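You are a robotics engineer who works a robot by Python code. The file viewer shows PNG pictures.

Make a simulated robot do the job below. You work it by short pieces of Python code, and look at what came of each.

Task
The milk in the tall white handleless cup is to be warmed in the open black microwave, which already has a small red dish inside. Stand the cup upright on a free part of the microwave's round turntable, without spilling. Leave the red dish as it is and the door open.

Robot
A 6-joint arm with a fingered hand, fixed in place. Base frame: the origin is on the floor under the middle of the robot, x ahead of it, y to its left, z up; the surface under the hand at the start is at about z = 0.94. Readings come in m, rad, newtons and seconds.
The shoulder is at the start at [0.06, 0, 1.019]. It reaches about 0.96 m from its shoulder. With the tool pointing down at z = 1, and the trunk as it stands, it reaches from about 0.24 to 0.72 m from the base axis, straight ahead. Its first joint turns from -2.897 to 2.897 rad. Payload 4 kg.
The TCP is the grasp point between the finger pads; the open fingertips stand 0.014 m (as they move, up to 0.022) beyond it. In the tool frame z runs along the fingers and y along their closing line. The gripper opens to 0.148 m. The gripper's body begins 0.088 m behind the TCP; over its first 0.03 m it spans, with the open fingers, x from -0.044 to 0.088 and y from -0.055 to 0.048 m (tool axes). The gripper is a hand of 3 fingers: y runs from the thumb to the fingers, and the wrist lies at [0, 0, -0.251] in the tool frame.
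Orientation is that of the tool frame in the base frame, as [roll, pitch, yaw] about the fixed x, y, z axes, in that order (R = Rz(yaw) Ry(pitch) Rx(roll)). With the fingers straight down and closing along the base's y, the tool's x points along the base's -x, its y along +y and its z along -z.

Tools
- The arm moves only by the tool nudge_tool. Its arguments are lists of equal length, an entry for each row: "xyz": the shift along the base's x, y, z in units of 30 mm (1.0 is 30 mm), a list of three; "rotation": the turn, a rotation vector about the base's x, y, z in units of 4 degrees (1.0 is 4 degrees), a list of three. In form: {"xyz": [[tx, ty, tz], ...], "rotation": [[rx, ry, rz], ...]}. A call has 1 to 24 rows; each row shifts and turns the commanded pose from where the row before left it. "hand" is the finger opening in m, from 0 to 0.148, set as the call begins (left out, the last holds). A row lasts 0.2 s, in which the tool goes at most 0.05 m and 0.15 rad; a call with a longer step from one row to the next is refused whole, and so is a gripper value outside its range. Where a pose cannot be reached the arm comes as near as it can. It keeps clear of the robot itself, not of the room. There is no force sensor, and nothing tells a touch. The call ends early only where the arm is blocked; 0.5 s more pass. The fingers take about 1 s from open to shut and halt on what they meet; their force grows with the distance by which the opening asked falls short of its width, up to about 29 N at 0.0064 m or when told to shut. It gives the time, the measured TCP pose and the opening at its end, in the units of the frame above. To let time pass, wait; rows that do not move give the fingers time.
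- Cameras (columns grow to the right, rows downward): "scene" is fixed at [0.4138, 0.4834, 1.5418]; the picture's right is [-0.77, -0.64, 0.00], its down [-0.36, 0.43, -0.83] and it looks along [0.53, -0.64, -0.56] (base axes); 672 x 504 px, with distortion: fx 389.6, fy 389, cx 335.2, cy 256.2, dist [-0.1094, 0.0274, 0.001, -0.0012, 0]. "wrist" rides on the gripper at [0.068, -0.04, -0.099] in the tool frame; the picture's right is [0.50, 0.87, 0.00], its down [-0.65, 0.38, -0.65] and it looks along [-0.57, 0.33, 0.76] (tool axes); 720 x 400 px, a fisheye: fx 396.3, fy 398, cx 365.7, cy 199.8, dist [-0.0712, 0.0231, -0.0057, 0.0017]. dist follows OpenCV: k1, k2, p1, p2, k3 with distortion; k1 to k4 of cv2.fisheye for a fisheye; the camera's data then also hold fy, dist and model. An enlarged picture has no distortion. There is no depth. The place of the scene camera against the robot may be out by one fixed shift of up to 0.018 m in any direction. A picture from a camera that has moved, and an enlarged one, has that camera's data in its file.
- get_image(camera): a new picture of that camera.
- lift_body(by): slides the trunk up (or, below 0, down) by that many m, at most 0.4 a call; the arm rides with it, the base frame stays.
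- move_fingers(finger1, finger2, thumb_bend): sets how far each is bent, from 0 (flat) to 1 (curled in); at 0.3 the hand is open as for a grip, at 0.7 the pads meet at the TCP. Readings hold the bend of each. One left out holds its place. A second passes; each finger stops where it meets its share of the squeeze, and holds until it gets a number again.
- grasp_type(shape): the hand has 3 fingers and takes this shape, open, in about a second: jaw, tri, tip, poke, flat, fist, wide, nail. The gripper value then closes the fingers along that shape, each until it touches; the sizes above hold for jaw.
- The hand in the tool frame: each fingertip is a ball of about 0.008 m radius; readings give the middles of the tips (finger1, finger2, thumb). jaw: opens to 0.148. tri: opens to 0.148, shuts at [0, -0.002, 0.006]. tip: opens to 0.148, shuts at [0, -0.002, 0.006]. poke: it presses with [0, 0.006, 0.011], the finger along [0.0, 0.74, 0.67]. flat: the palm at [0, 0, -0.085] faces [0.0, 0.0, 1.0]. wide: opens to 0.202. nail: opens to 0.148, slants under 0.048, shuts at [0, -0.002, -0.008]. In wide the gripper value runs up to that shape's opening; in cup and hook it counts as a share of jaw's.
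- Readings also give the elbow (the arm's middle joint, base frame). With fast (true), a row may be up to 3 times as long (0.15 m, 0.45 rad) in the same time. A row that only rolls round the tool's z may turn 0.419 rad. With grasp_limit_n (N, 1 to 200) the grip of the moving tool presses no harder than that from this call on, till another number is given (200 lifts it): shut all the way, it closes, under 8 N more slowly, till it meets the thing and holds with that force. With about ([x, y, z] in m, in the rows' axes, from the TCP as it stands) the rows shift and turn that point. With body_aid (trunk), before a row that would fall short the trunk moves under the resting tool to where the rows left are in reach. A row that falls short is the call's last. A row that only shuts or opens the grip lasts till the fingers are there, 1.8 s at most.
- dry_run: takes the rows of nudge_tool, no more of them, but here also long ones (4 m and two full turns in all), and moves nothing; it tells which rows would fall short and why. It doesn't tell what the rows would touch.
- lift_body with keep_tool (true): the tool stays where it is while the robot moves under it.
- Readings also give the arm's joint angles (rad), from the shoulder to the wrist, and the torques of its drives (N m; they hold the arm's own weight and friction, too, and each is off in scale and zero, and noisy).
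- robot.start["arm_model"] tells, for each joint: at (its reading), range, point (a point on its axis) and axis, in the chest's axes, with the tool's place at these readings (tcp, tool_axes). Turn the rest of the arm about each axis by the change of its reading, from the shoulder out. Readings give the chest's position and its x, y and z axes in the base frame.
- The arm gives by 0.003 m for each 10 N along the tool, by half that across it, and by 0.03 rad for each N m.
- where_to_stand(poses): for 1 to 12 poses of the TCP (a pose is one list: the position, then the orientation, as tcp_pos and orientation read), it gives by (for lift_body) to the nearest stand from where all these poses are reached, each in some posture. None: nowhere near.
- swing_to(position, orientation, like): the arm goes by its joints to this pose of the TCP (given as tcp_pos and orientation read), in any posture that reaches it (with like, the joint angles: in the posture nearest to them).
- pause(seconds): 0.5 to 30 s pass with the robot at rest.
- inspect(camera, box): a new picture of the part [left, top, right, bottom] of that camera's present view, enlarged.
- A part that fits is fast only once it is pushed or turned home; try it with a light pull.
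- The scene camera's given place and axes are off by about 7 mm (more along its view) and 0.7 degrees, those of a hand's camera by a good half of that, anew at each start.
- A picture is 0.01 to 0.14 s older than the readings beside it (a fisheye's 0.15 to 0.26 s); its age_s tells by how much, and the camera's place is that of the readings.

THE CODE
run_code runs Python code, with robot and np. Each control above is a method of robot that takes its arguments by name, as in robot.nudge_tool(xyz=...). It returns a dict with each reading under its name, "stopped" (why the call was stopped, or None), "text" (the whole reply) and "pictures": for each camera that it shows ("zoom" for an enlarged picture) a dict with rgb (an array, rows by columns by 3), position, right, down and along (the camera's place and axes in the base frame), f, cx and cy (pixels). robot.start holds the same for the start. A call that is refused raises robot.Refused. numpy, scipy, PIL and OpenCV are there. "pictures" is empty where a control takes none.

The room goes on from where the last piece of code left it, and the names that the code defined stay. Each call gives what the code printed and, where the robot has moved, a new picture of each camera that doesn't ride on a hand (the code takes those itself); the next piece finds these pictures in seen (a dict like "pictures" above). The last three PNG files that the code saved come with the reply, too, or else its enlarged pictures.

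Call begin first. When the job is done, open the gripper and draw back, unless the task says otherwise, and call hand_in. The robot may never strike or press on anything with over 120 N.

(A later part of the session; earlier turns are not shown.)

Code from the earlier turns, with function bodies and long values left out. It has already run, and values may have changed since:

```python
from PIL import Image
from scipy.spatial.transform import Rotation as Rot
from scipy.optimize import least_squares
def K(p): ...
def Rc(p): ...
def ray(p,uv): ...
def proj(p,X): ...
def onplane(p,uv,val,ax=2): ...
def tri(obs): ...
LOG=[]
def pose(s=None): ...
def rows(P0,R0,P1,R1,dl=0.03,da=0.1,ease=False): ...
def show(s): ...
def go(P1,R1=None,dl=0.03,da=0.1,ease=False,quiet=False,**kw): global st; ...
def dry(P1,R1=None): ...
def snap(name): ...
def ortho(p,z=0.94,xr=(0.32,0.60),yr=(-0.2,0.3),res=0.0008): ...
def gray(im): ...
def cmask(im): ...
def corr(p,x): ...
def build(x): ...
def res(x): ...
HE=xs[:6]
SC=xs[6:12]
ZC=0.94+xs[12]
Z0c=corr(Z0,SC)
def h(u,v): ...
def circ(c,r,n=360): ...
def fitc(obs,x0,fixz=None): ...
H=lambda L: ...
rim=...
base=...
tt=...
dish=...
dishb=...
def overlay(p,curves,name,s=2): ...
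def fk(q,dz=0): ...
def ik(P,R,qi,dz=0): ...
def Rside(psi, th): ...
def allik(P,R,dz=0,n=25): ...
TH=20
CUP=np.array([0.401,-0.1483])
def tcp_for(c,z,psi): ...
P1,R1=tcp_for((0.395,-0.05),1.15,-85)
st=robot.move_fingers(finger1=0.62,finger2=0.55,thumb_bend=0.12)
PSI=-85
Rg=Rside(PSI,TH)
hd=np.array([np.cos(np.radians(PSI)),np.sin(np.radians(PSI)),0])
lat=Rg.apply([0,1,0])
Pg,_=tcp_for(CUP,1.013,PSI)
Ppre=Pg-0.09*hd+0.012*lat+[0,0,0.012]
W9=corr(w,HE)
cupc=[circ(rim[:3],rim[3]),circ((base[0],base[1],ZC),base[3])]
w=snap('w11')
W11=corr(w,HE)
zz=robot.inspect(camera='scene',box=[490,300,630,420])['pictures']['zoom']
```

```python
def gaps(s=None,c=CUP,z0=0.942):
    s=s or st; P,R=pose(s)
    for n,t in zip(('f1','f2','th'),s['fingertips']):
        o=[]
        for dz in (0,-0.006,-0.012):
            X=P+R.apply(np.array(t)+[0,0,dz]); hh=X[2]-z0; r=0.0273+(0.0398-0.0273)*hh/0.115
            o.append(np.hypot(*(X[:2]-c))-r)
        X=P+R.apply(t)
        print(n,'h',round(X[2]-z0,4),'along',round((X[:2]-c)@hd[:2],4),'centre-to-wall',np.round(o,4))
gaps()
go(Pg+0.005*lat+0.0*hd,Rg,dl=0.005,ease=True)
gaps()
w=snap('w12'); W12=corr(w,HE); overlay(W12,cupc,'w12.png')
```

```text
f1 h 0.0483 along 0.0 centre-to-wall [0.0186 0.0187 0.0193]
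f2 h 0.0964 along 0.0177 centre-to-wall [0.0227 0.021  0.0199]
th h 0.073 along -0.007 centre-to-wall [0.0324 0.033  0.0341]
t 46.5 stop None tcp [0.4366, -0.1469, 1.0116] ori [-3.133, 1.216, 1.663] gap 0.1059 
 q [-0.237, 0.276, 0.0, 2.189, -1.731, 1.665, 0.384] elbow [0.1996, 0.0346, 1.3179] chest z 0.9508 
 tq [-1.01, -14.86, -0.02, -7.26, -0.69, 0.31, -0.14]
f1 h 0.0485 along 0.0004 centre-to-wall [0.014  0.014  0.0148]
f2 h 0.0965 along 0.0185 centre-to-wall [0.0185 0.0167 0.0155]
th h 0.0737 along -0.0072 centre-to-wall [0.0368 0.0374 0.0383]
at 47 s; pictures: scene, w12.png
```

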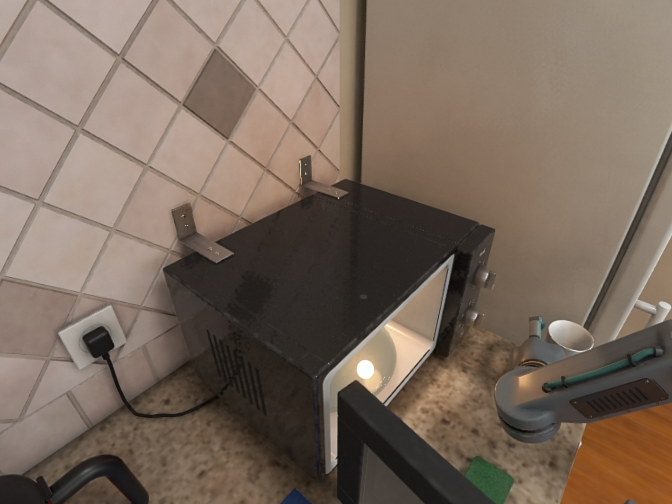

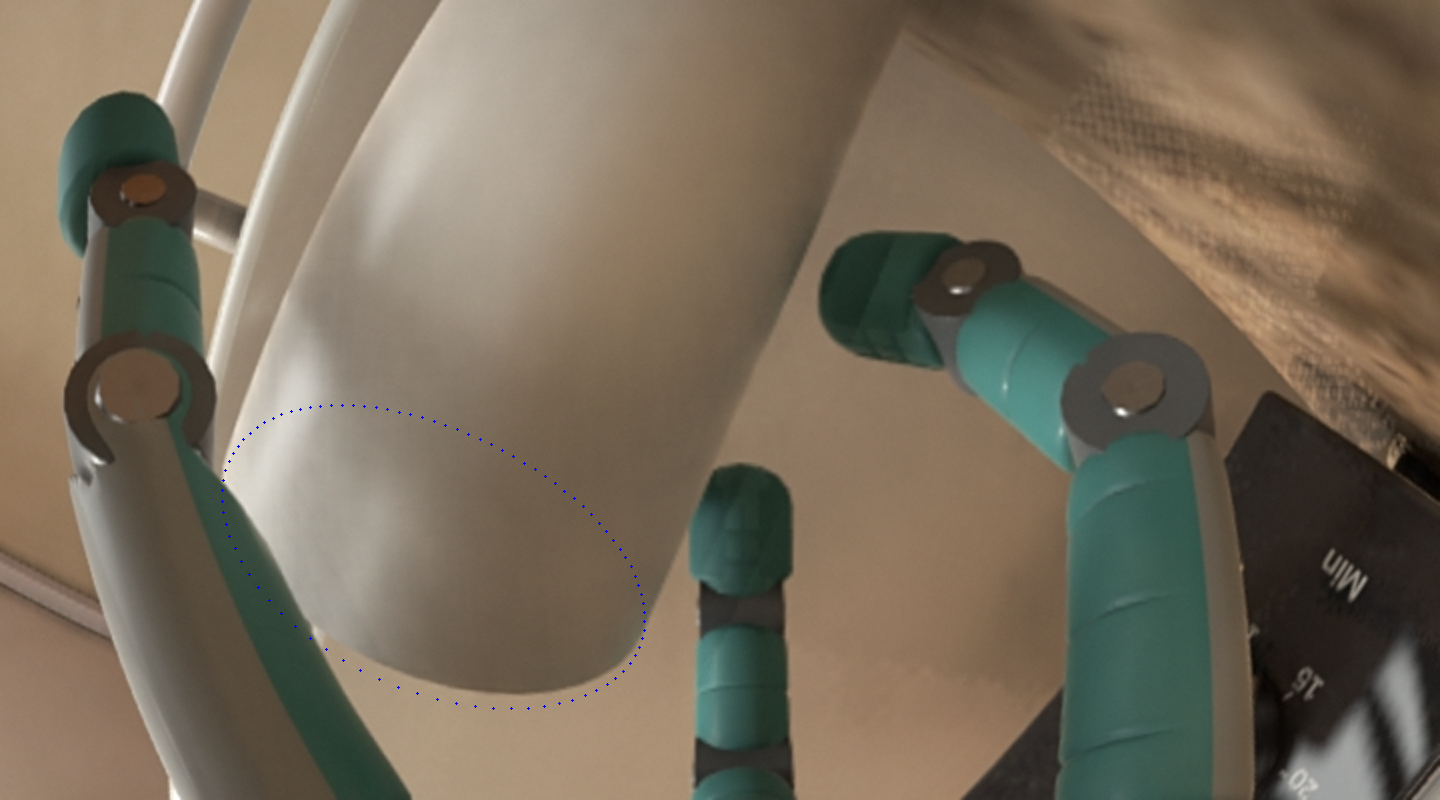

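```python
P,_=pose()
go(P-0.0025*lat+0.003*hd,Rg,dl=0.003,grasp_limit_n=16)
st=robot.move_fingers(thumb_bend=0.30); print(st['bend'],st['fingertips']); gaps()
w=snap('w13'); W13=corr(w,HE); overlay(W13,cupc,'w13.png')
```

```text
t 47.9 stop None tcp [0.4353, -0.1503, 1.0115] ori [3.138, 1.223, 1.651] gap 0.1064 
 q [-0.234, 0.272, 0.0, 2.201, -1.74, 1.665, 0.398] elbow [0.1988, 0.0328, 1.3196] chest z 0.9508 
 tq [-0.38, -14.89, -0.02, -6.68, -0.8, 0.29, -0.05]
[0.62, 0.55, 0.31] [[0.0202, 0.011, 0.006], [-0.0311, 0.0176, 0.0063], [-0.0001, -0.0872, 0.004]]
f1 h 0.0468 along 0.0039 centre-to-wall [0.0123 0.012  0.0123]
f2 h 0.0949 along 0.0217 centre-to-wall [0.0178 0.0156 0.014 ]
th h 0.0664 along 0.0086 centre-to-wall [0.0199 0.0191 0.0188]
at 49 s; pictures: scene, w13.png
```

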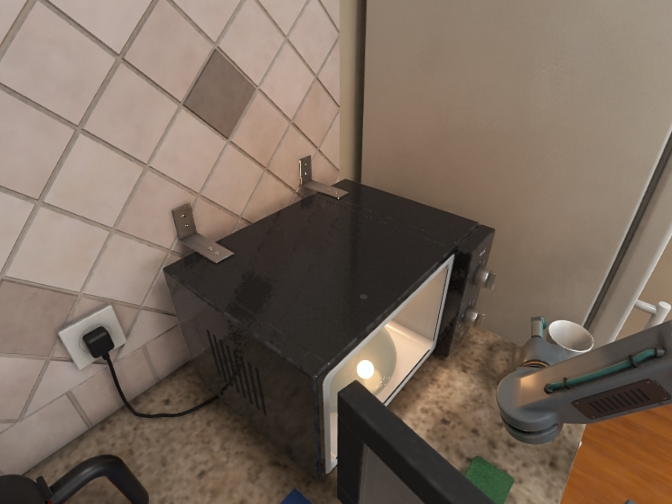

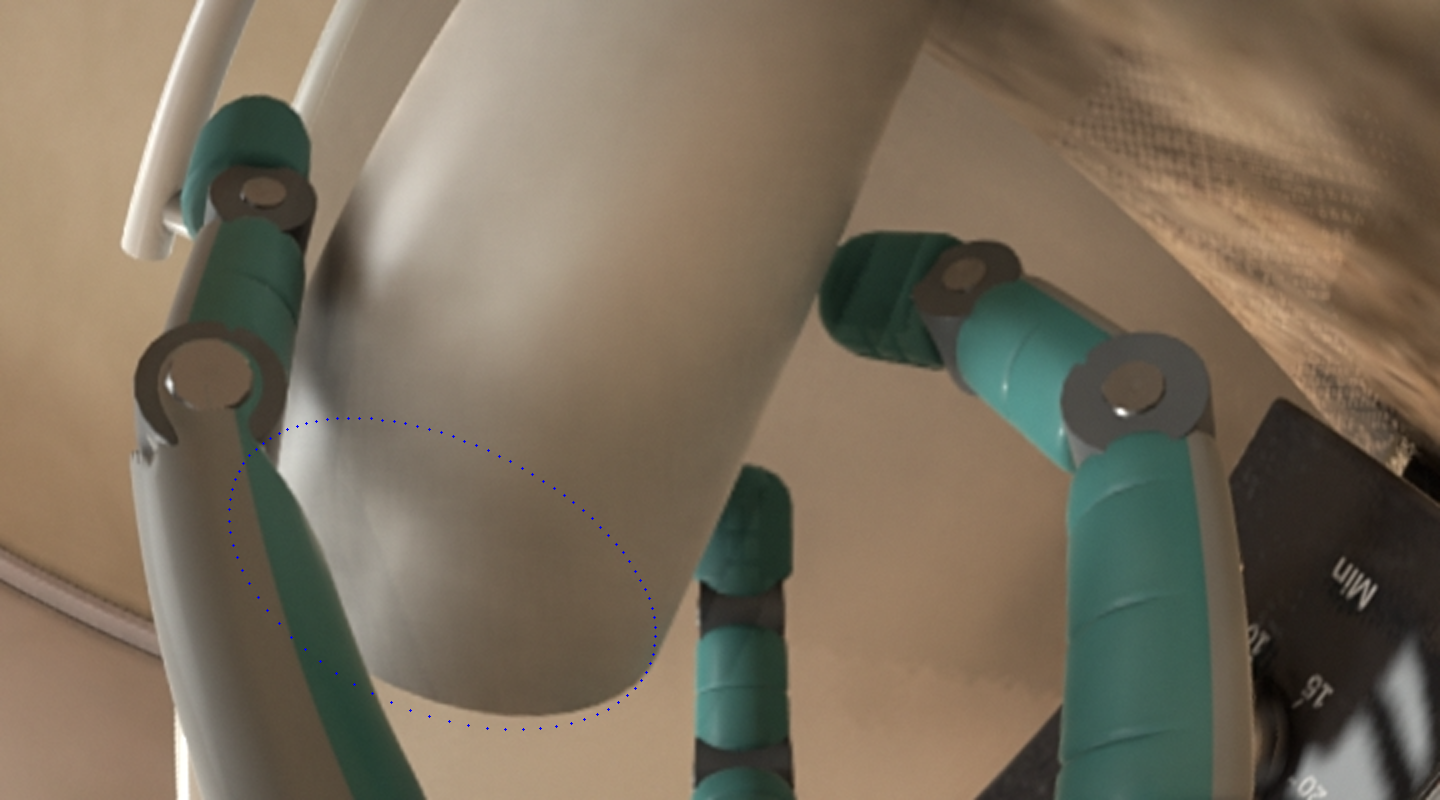

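```python
st=robot.move_fingers(finger1=0.65,finger2=0.595,thumb_bend=0.50); print(st['bend'],st['fingertips']); gaps()
st=robot.pause(seconds=1.0); print(st['bend'],st['fingertips']); show(st); gaps()
w=snap('w14'); W14=corr(w,HE); overlay(W14,cupc,'w14.png')
zz=robot.inspect(camera='scene',box=[490,300,630,420])['pictures']['zoom']
overlay(corr(zz,SC),cupc,'zz.png',1)
```

```text
[0.63, 0.57, 0.5] [[0.015, 0.0152, 0.0066], [-0.0249, 0.0178, 0.0074], [0.0001, -0.0648, 0.0094]]
f1 h 0.0516 along 0.0063 centre-to-wall [0.0161 0.0155 0.0155]
f2 h 0.0888 along 0.0206 centre-to-wall [0.0182 0.0161 0.0146]
th h 0.0645 along 0.0137 centre-to-wall [-0.     -0.0021 -0.0033]
[0.63, 0.58, 0.5] [[0.015, 0.0152, 0.0066], [-0.0261, 0.0168, 0.007], [0.0006, -0.0641, 0.0097]]
t 51.5 stop None tcp [0.4348, -0.1506, 1.0097] ori [3.137, 1.225, 1.65] gap 0.0658 
 q [-0.234, 0.272, 0.0, 2.203, -1.742, 1.663, 0.401] elbow [0.1988, 0.0324, 1.3166] chest z 0.9508 
 tq [-1.15, -14.56, -0.06, -7.37, -0.85, 0.18, -0.08]
f1 h 0.0514 along 0.0064 centre-to-wall [0.0162 0.0156 0.0156]
f2 h 0.0899 along 0.0207 centre-to-wall [0.0172 0.0151 0.0136]
th h 0.0637 along 0.0139 centre-to-wall [-0.0006 -0.0027 -0.0039]
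at 52 s; pictures: scene, w14.png, zz.png
```

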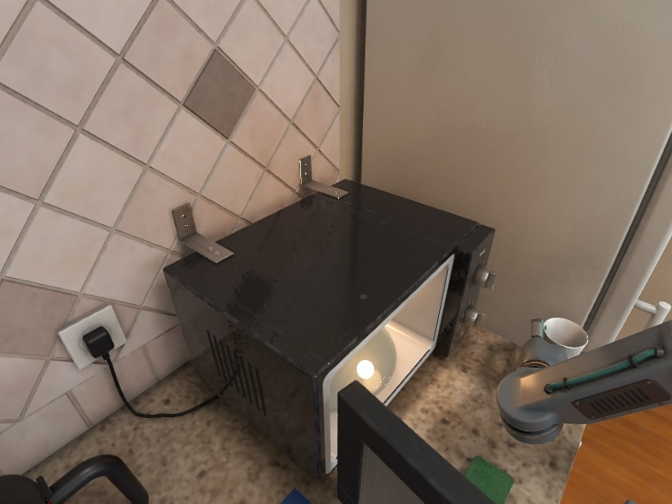

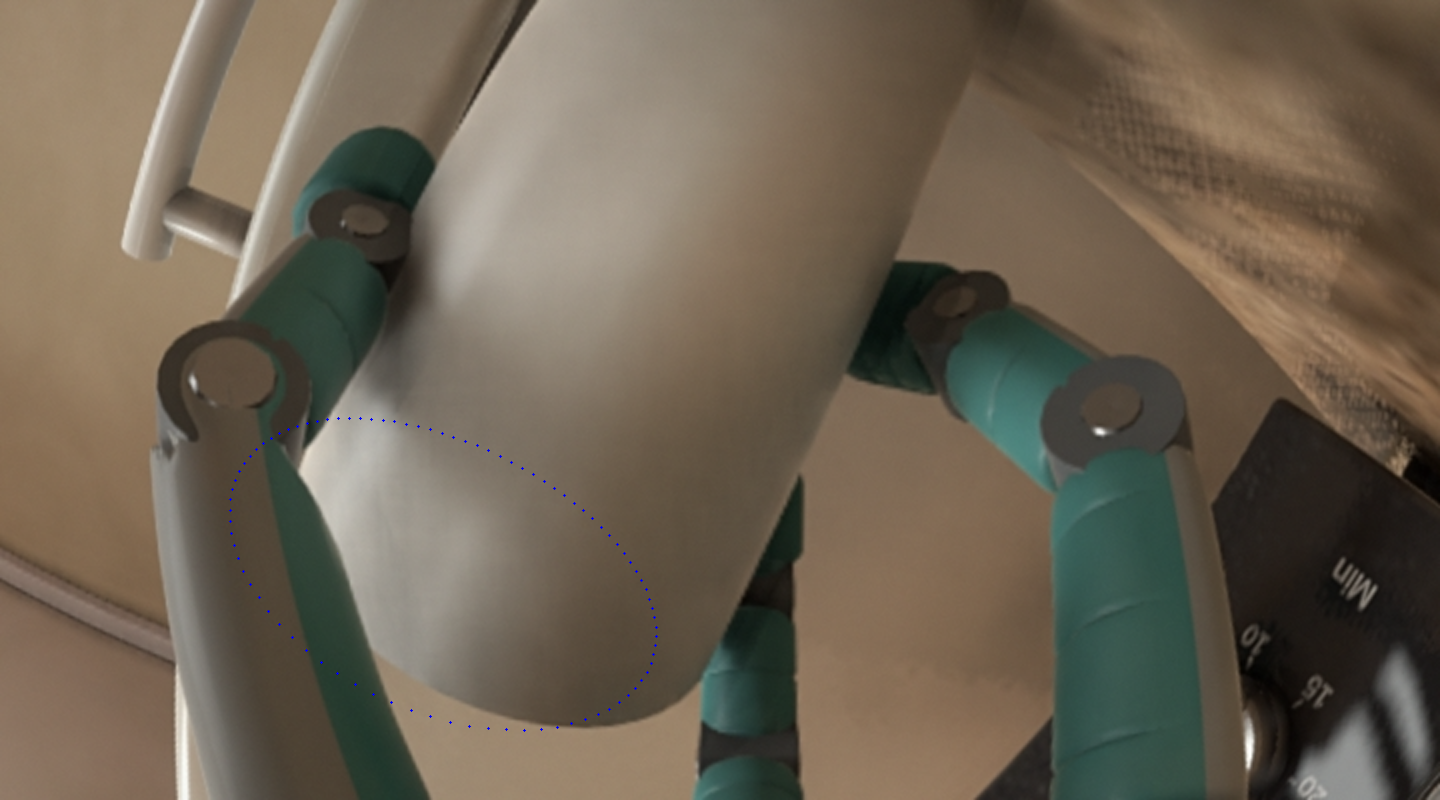

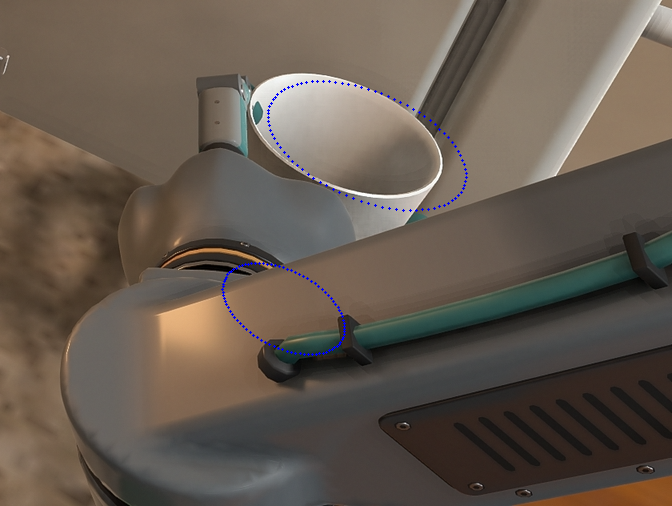

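```python
RT,RB,HC=0.0398,0.0273,0.115
def cupframe(x):
    R=Rot.from_rotvec([x[3],x[4],0]); return np.array(x[:3]),R   # base centre, tilt
def cupring(x,hh,n=720):
    b,R=cupframe(x); return R.apply(circ((0,0,hh),RB+(RT-RB)*hh/HC,n))+b
def cupres(x,p,side,rimp,basep=()):
    b,R=cupframe(x); r=[]
    k=(RT-RB)/HC; apex=np.array([0,0,-RB/k]); o=R.inv().apply(p['position']-b)-apex
    rho=np.hypot(o[0],o[1]); a0=np.arctan2(o[1],o[0]); da=np.arccos(k*o[2]/rho)
    ns=[np.array([np.cos(a),np.sin(a),-k])/np.hypot(1,k) for a in (a0+da,a0-da)]
    for q in side:
        d=R.inv().apply(ray(p,q)); v=[n@d for n in ns]; r.append(min(v,key=abs)*396)
    for pts,hh in ((rimp,HC),(basep,0)):
        if len(pts)==0: continue
        u=proj(p,cupring(x,hh))
        for q in pts:
            d=np.linalg.norm(u-q,axis=1); kk=d.argmin(); t=u[(kk+1)%len(u)]-u[kk-1]; t/=np.linalg.norm(t)
            e=np.array(q)-u[kk]; r.append((t[0]*e[1]-t[1]*e[0])*396/p['f'])
    return r
def fitcup(obs,x0):
    f=lambda d: np.concatenate([cupres(np.array(x0)+d-1,*o) for o in obs])
    s=least_squares(f,np.ones(5),diff_step=1e-5,x_scale=0.001); x=np.array(x0)+s.x-1
    print('base',x[:3],'tilt deg',np.degrees(x[3:]).round(2),'rms',np.sqrt(np.mean(s.fun**2)).round(2)); return x
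x13=fitcup([(W13,H([(460,0),(345,200),(310,280),(925,45),(840,240),(745,462),(693,578)]),H([(400,683),(520,716),(620,695)])),(Z0c,[],[(219,175),(275,135),(434,238),(370,273)])],[0.401,-0.148,0.943,0,0])
x14=fitcup([(W14,H([(537,0),(460,125),(435,170),(975,70),(935,160),(895,258),(848,370),(800,475),(740,600)]),H([(400,668),(480,707),(580,727),(660,710)])),(corr(zz,SC),[],[(248,108),(300,73),(442,165),(380,195)])],[0.41,-0.148,0.943,0,0])
P,R=pose(); print('base in tool',R.inv().apply(x14[:3]-P))
go(P+[0,0.006,0.025],Rg,dl=0.006,ease=True)
print(st['bend'],st['fingertips'])
w=snap('w15'); W15=corr(w,HE)
zz=robot.inspect(camera='scene',box=[490,290,630,410])['pictures']['zoom']; Z15=corr(zz,SC)
Image.fromarray(zz['rgb']).save('zz.png')
```

```text
base [ 0.4012 -0.1467  0.9392] tilt deg [1.2  0.11] rms 0.94
base [ 0.4096 -0.1464  0.94  ] tilt deg [2.22 1.09] rms 0.7
base in tool [ 0.0677 -0.0249  0.0176]
t 54.3 stop None tcp [0.4333, -0.1442, 1.0363] ori [3.134, 1.222, 1.656] gap 0.0636 
 q [-0.25, 0.225, 0.0, 2.171, -1.74, 1.703, 0.309] elbow [0.1764, 0.0308, 1.325] chest z 0.9508 
 tq [-1.49, -14.23, -0.15, -8.39, -1.01, 0.37, -0.17]
[0.64, 0.58, 0.5] [[0.0134, 0.0141, 0.0062], [-0.0249, 0.0144, 0.007], [0.0006, -0.0641, 0.0097]]
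at 55 s; pictures: scene, w15.png, zz.png
```

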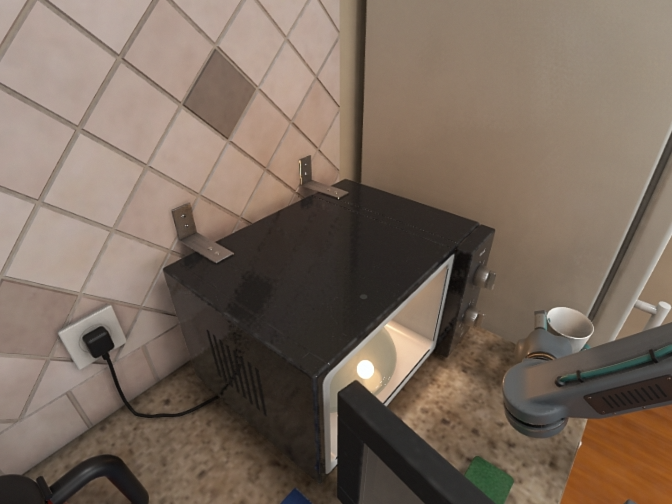

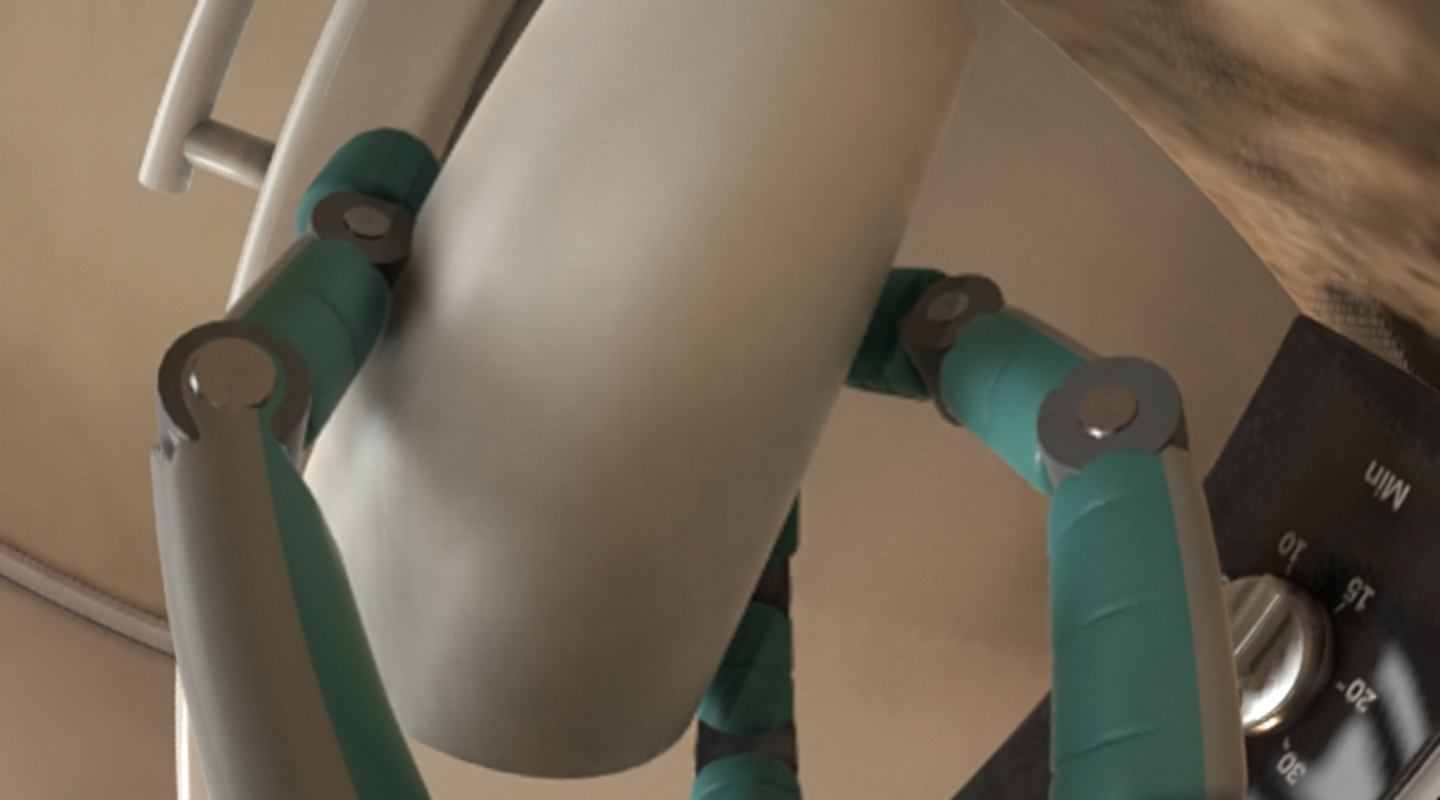

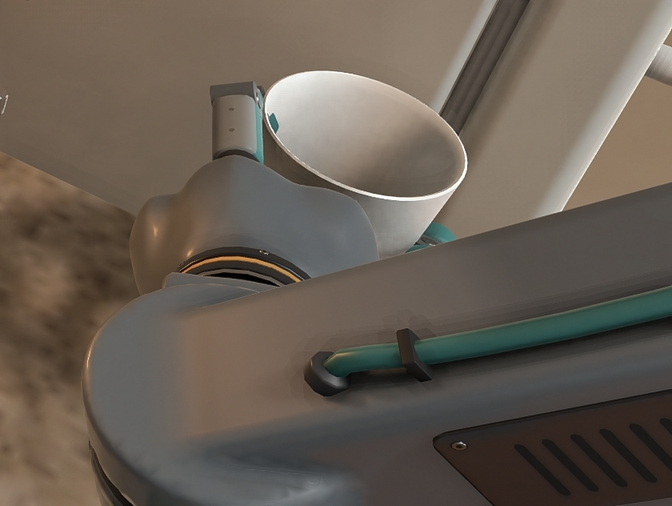

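```python
x15=fitcup([(W15,H([(543,0),(465,125),(440,170),(965,75),(930,160),(893,262),(845,380),(798,495),(745,610)]),H([(420,741),(490,769),(560,778),(660,752)])),(Z15,[],[(263,105),(315,71),(467,165),(400,200)])],[0.41,-0.14,0.965,0,0])
P,R=pose(); print('base in tool',R.inv().apply(x15[:3]-P))
st=robot.pause(seconds=2.0); print(st['bend'],st['fingertips'])
w=snap('w16'); W16=corr(w,HE)
overlay(W16,[cupring(x15,HC,360),cupring(x15,0,360)],'w16.png')
```

```text
base [ 0.4107 -0.1406  0.9735] tilt deg [-1.07  0.86] rms 0.82
base in tool [ 0.0609 -0.0223  0.0161]
[0.64, 0.58, 0.5] [[0.0134, 0.0141, 0.0062], [-0.0249, 0.0144, 0.007], [0.0006, -0.0641, 0.0097]]
at 57 s; pictures: scene, w16.png
```

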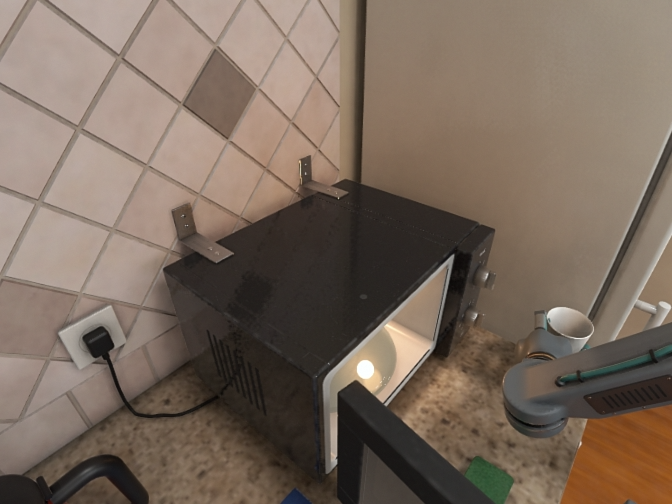

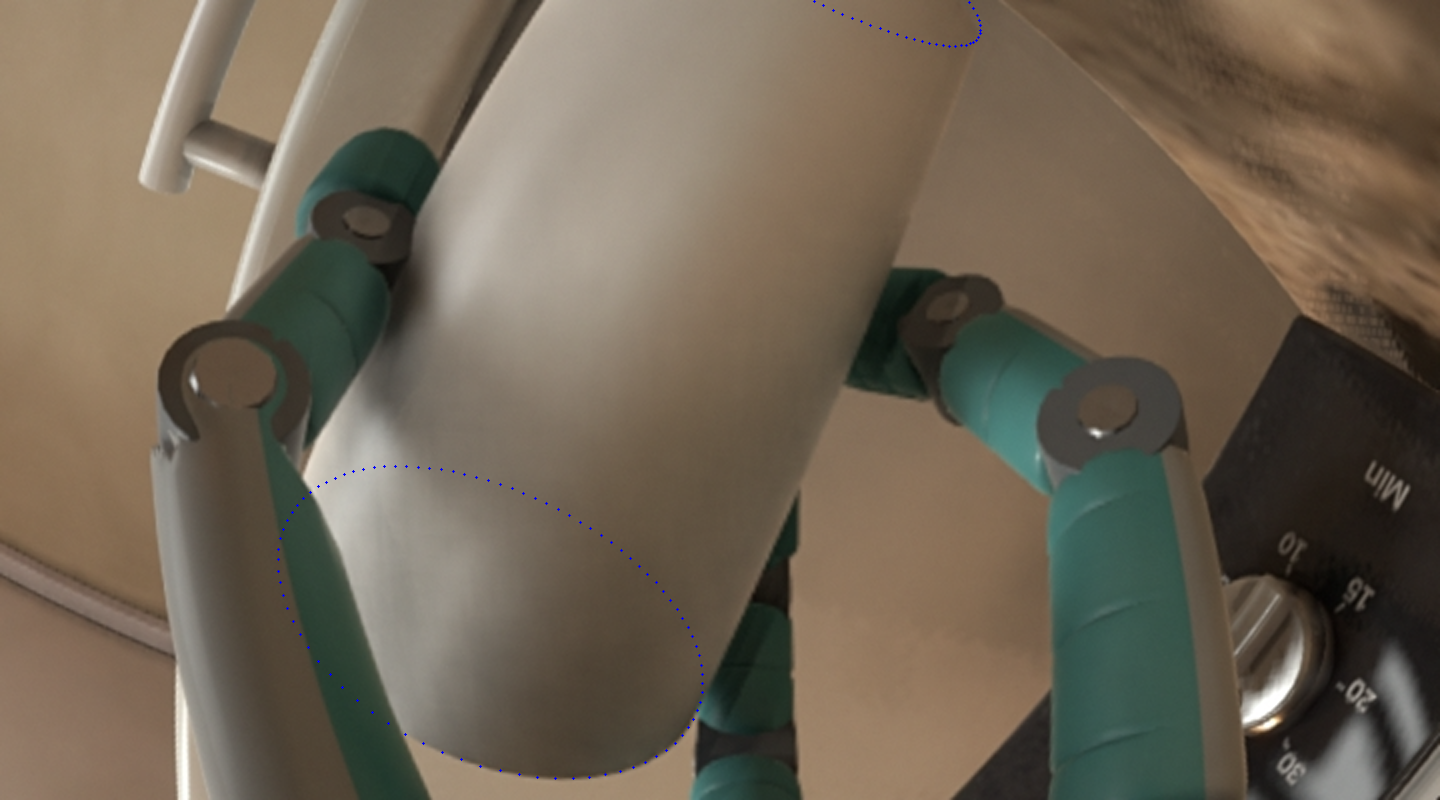

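```python
go([0.432,-0.09,1.07],Rside(-85,TH),dl=0.01,ease=True)
print(st['bend'],st['fingertips'])
print(dry([0.47,0.0,1.085],Rside(-50,TH)))
go([0.47,0.0,1.085],Rside(-50,TH),dl=0.012,da=0.045,ease=True)
print(st['bend'],st['fingertips'])
w=snap('w17'); W17=corr(w,HE)
```

```text
t 60.2 stop None tcp [0.4333, -0.0906, 1.0705] ori [-3.139, 1.216, 1.658] gap 0.0636 
 q [-0.386, 0.206, 0.0, 2.059, -1.721, 1.901, 0.134] elbow [0.1685, 0.0444, 1.3277] chest z 0.9508 
 tq [-1.57, -13.64, -0.11, -9.03, -1.13, 0.14, -0.17]
[0.64, 0.58, 0.5] [[0.0134, 0.0141, 0.0062], [-0.0249, 0.0144, 0.007], [0.0006, -0.0641, 0.0097]]
every row is in reach
fingertips at the last pose, as now bent (base frame): [[0.481, 0.008, 1.07], [0.491, -0.002, 1.105], [0.426, -0.048, 1.081]]
t 64.9 stop None tcp [0.4683, 0.001, 1.0835] ori [3.131, 1.227, 2.256] gap 0.0636 
 q [-0.611, 0.037, 0.0, 2.238, -1.805, 1.529, 0.215] elbow [0.1034, 0.0279, 1.3401] chest z 0.9508 
 tq [-1.35, -10.87, -0.01, -9.03, -1.26, 0.11, -0.07]
[0.64, 0.58, 0.5] [[0.0134, 0.0141, 0.0062], [-0.0249, 0.0144, 0.007], [0.0006, -0.0641, 0.0097]]
at 65 s; pictures: scene, w17.png
```

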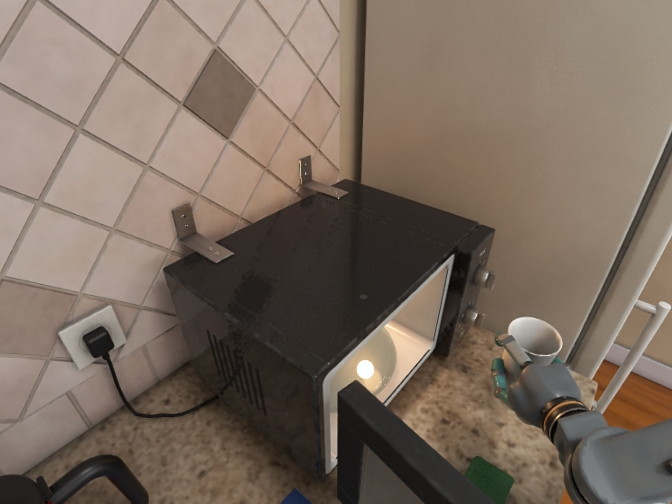

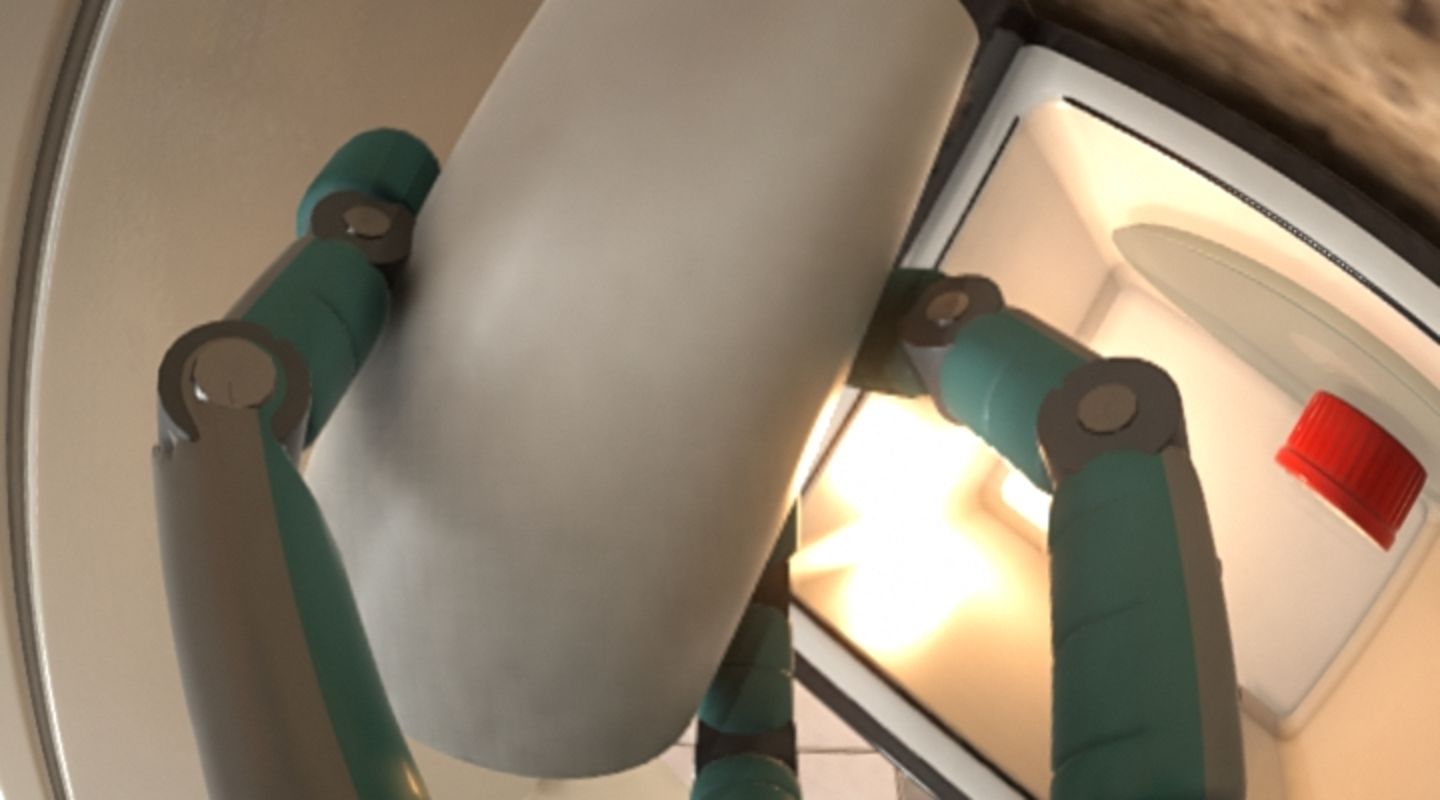

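```python
print(dry([0.53,0.108,1.082],Rside(-8,TH)))
go([0.53,0.108,1.082],Rside(-8,TH),dl=0.012,da=0.05,ease=True)
print(st['bend'],st['fingertips'])
w=snap('w18'); W18=corr(w,HE)
zz=robot.inspect(camera='scene',box=[400,310,560,450])['pictures']['zoom']; Z18=corr(zz,SC)
P15,R15=pose(LOG[[l['name'] for l in LOG].index('w15')]['st'])
bt=R15.inv().apply(x15[:3]-P15); at=R15.inv().apply(cupframe(x15)[1].apply([0,0,1]))
def cupnow():
    P,R=pose(); a=R.apply(at); return np.r_[P+R.apply(bt),-a[1],a[0]]
x=cupnow(); print(x)
overlay(Z18,[cupring(x,HC,360),cupring(x,0,360)],'zz.png',2)
overlay(W18,[cupring(x,HC,360),cupring(x,0,360),circ(tt[:3],tt[3]),circ(dish[:3],dish[3]),circ(dishb[:3],dishb[3])],'w18.png')
```

```text
every row is in reach
fingertips at the last pose, as now bent (base frame): [[0.534, 0.121, 1.068], [0.548, 0.12, 1.103], [0.531, 0.043, 1.079]]
t 70.4 stop None tcp [0.5297, 0.1072, 1.0825] ori [-3.134, 1.22, 3.011] gap 0.0636 
 q [-0.531, -0.058, 0.0, 2.346, -2.145, 0.784, 0.52] elbow [0.0715, 0.0067, 1.3424] chest z 0.9508 
 tq [-0.21, -9.72, -0.29, -10.47, -0.87, 0.43, -0.09]
[0.64, 0.59, 0.5] [[0.0134, 0.0141, 0.0062], [-0.0249, 0.0144, 0.007], [0.0006, -0.0641, 0.0097]]
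[ 0.5209  0.0857  1.0198 -0.0237 -0.0121]
at 71 s; pictures: scene, zz.png, w18.png
```

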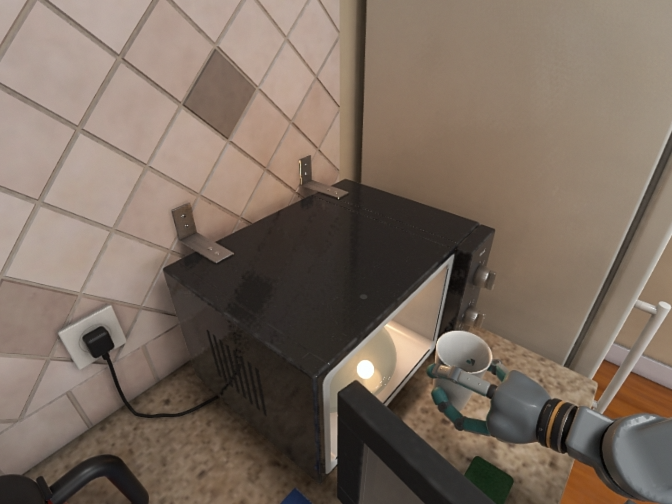

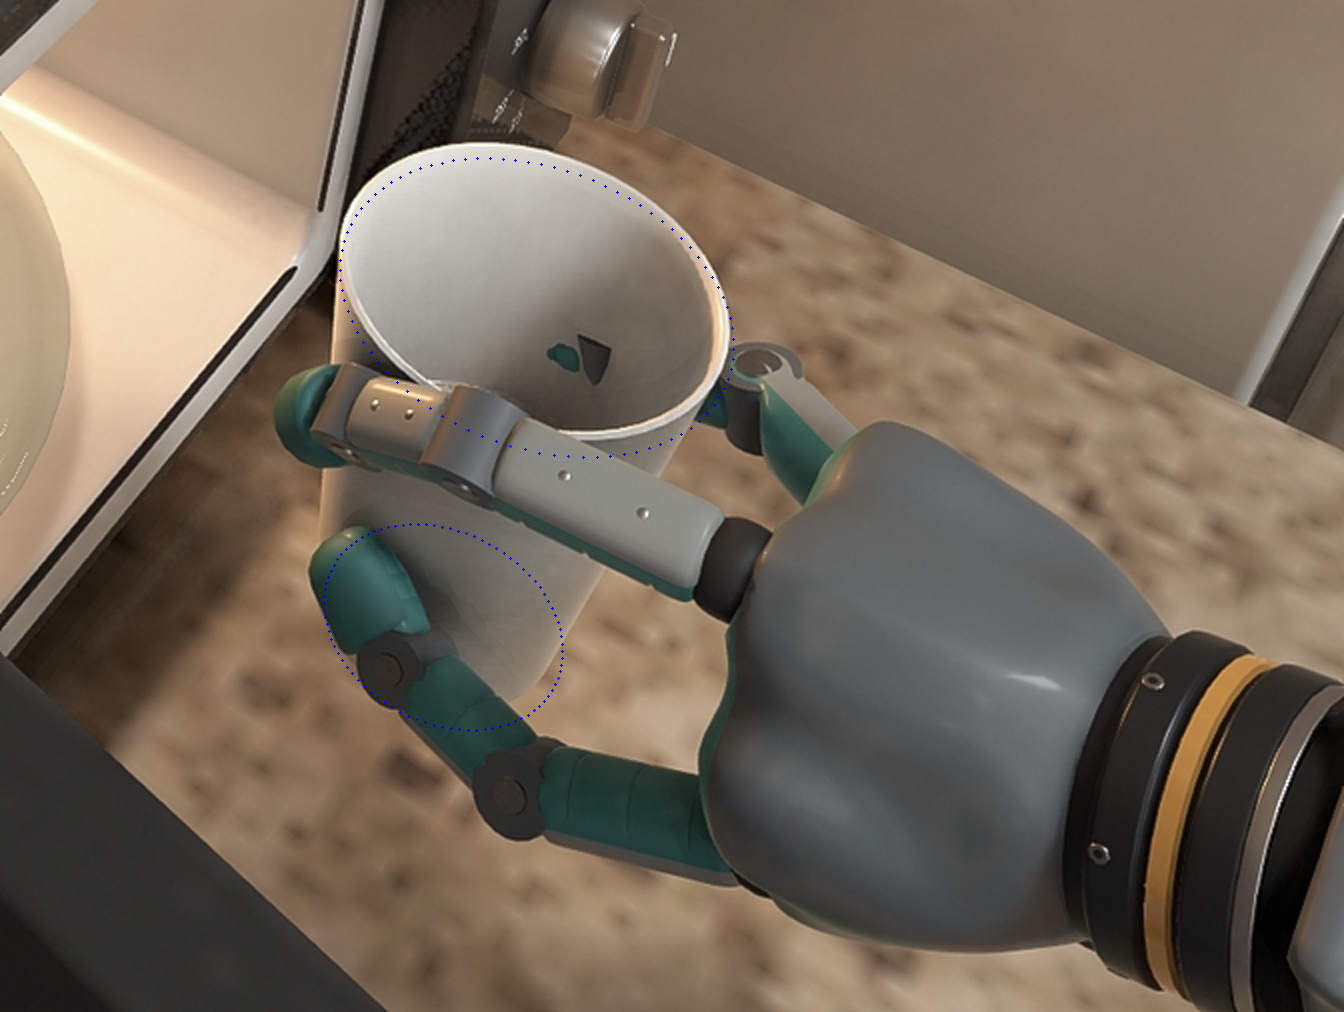

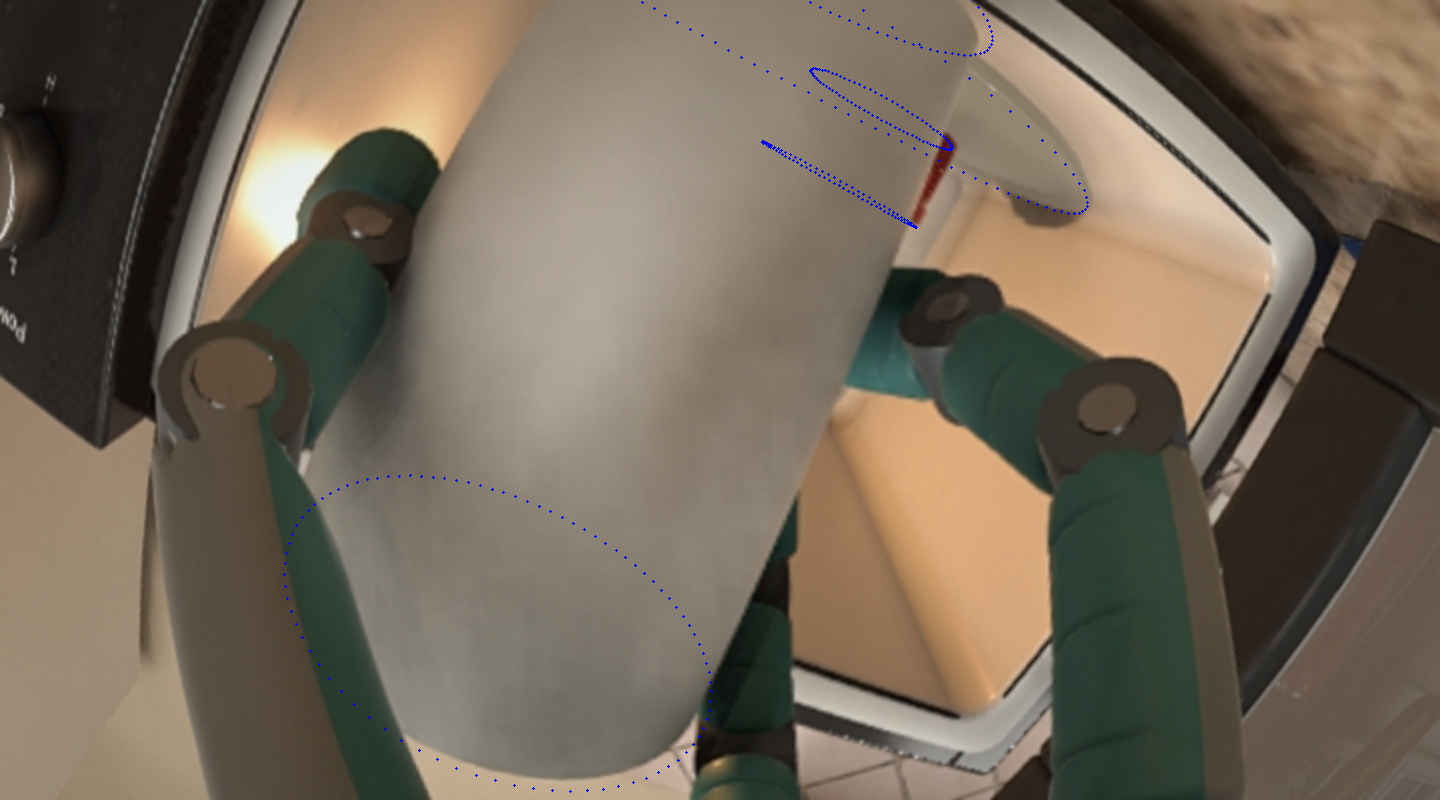

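```python
wobs=lambda W:(W,H([(543,0),(465,125),(440,170),(965,75),(930,160),(893,262),(845,380),(798,495),(745,610)]),H([(420,741),(490,769),(560,778),(660,752)]),H([(977,35),(962,3)]))
x18=fitcup([wobs(W18),(Z18,H([(332,320),(322,500),(600,575),(565,635),(670,460)]),H([(339,255),(490,142),(732,335),(590,441),(390,168),(660,208)]),H([(520,696)]))],cupnow())
x18w=fitcup([wobs(W18)],cupnow())
P,R=pose(); print('base rel TCP',x18[:3]-P, x18w[:3]-P)
print('cam pos',W18['position'],'from tcp',P+R.apply([0.068,-0.04,-0.099]),LOG[-1]['w']['position'])
print('ceiling strip',onplane(W18,H([(800,663),(880,693),(955,715)]),0.614,0),onplane(W17,H([(792,598),(900,690),(1020,790)]),0.614,0))
print('floor strip',onplane(W18,H([(1000,5),(1270,243)]),0.616,0),onplane(W17,H([(1065,98),(1430,332)]),0.615,0))
print('turntable near rim',onplane(W17,H([(1250,267),(1440,385)]),0.64,0))
```

```text
base [0.5221 0.0838 1.0199] tilt deg [-1.49 -0.31] rms 0.81
base [0.5207 0.0835 1.0202] tilt deg [-1.91  0.91] rms 0.61
base rel TCP [-0.0076 -0.0234 -0.0626] [-0.009  -0.0237 -0.0623]
cam pos [0.4084 0.0812 1.0506] from tcp [0.409  0.0835 1.0528] [0.4092 0.0839 1.0507]
ceiling strip [[0.614  0.1905 1.1828]
 [0.614  0.2243 1.1837]
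 [0.614  0.259  1.183 ]] [[ 0.614  -0.016   1.1835]
 [ 0.614   0.0377  1.1835]
 [ 0.614   0.0967  1.1842]]
floor strip [[0.616  0.1389 0.9759]
 [0.616  0.2641 0.9788]] [[ 0.615  -0.0232  0.9798]
 [ 0.615   0.1254  0.9798]]
turntable near rim [[0.64   0.0584 0.9936]
 [0.64   0.1442 0.9857]]
at 71 s; pictures: none, as the robot has not moved
```

```python
Rp=Rot.from_euler('x',1.4,degrees=True)*Rside(-8,TH)
print(dry([0.708,0.110,1.077],Rp))
go([0.61,0.112,1.078],Rp,dl=0.01,da=0.02,ease=True)
w=snap('w19'); W19=corr(w,HE)
zz=robot.inspect(camera='scene',box=[340,270,540,450])['pictures']['zoom']; Z19=corr(zz,SC)
Image.fromarray(zz['rgb']).resize((zz['rgb'].shape[1]*2,zz['rgb'].shape[0]*2),Image.BICUBIC).save('zz.png')
```

```text
every row is in reach
fingertips at the last pose, as now bent (base frame): [[0.712, 0.124, 1.063], [0.726, 0.122, 1.098], [0.709, 0.045, 1.072]]
t 74.5 stop None tcp [0.6108, 0.1126, 1.0771] ori [3.076, 1.218, 2.942] gap 0.0636 
 q [-0.419, 0.119, 0.0, 2.15, -2.222, 0.675, 0.611] elbow [0.1374, 0.0337, 1.3324] chest z 0.9508 
 tq [-0.15, -13.57, -0.14, -10.43, -0.78, 0.67, -0.1]
at 75 s; pictures: scene, w19.png, zz.png
```

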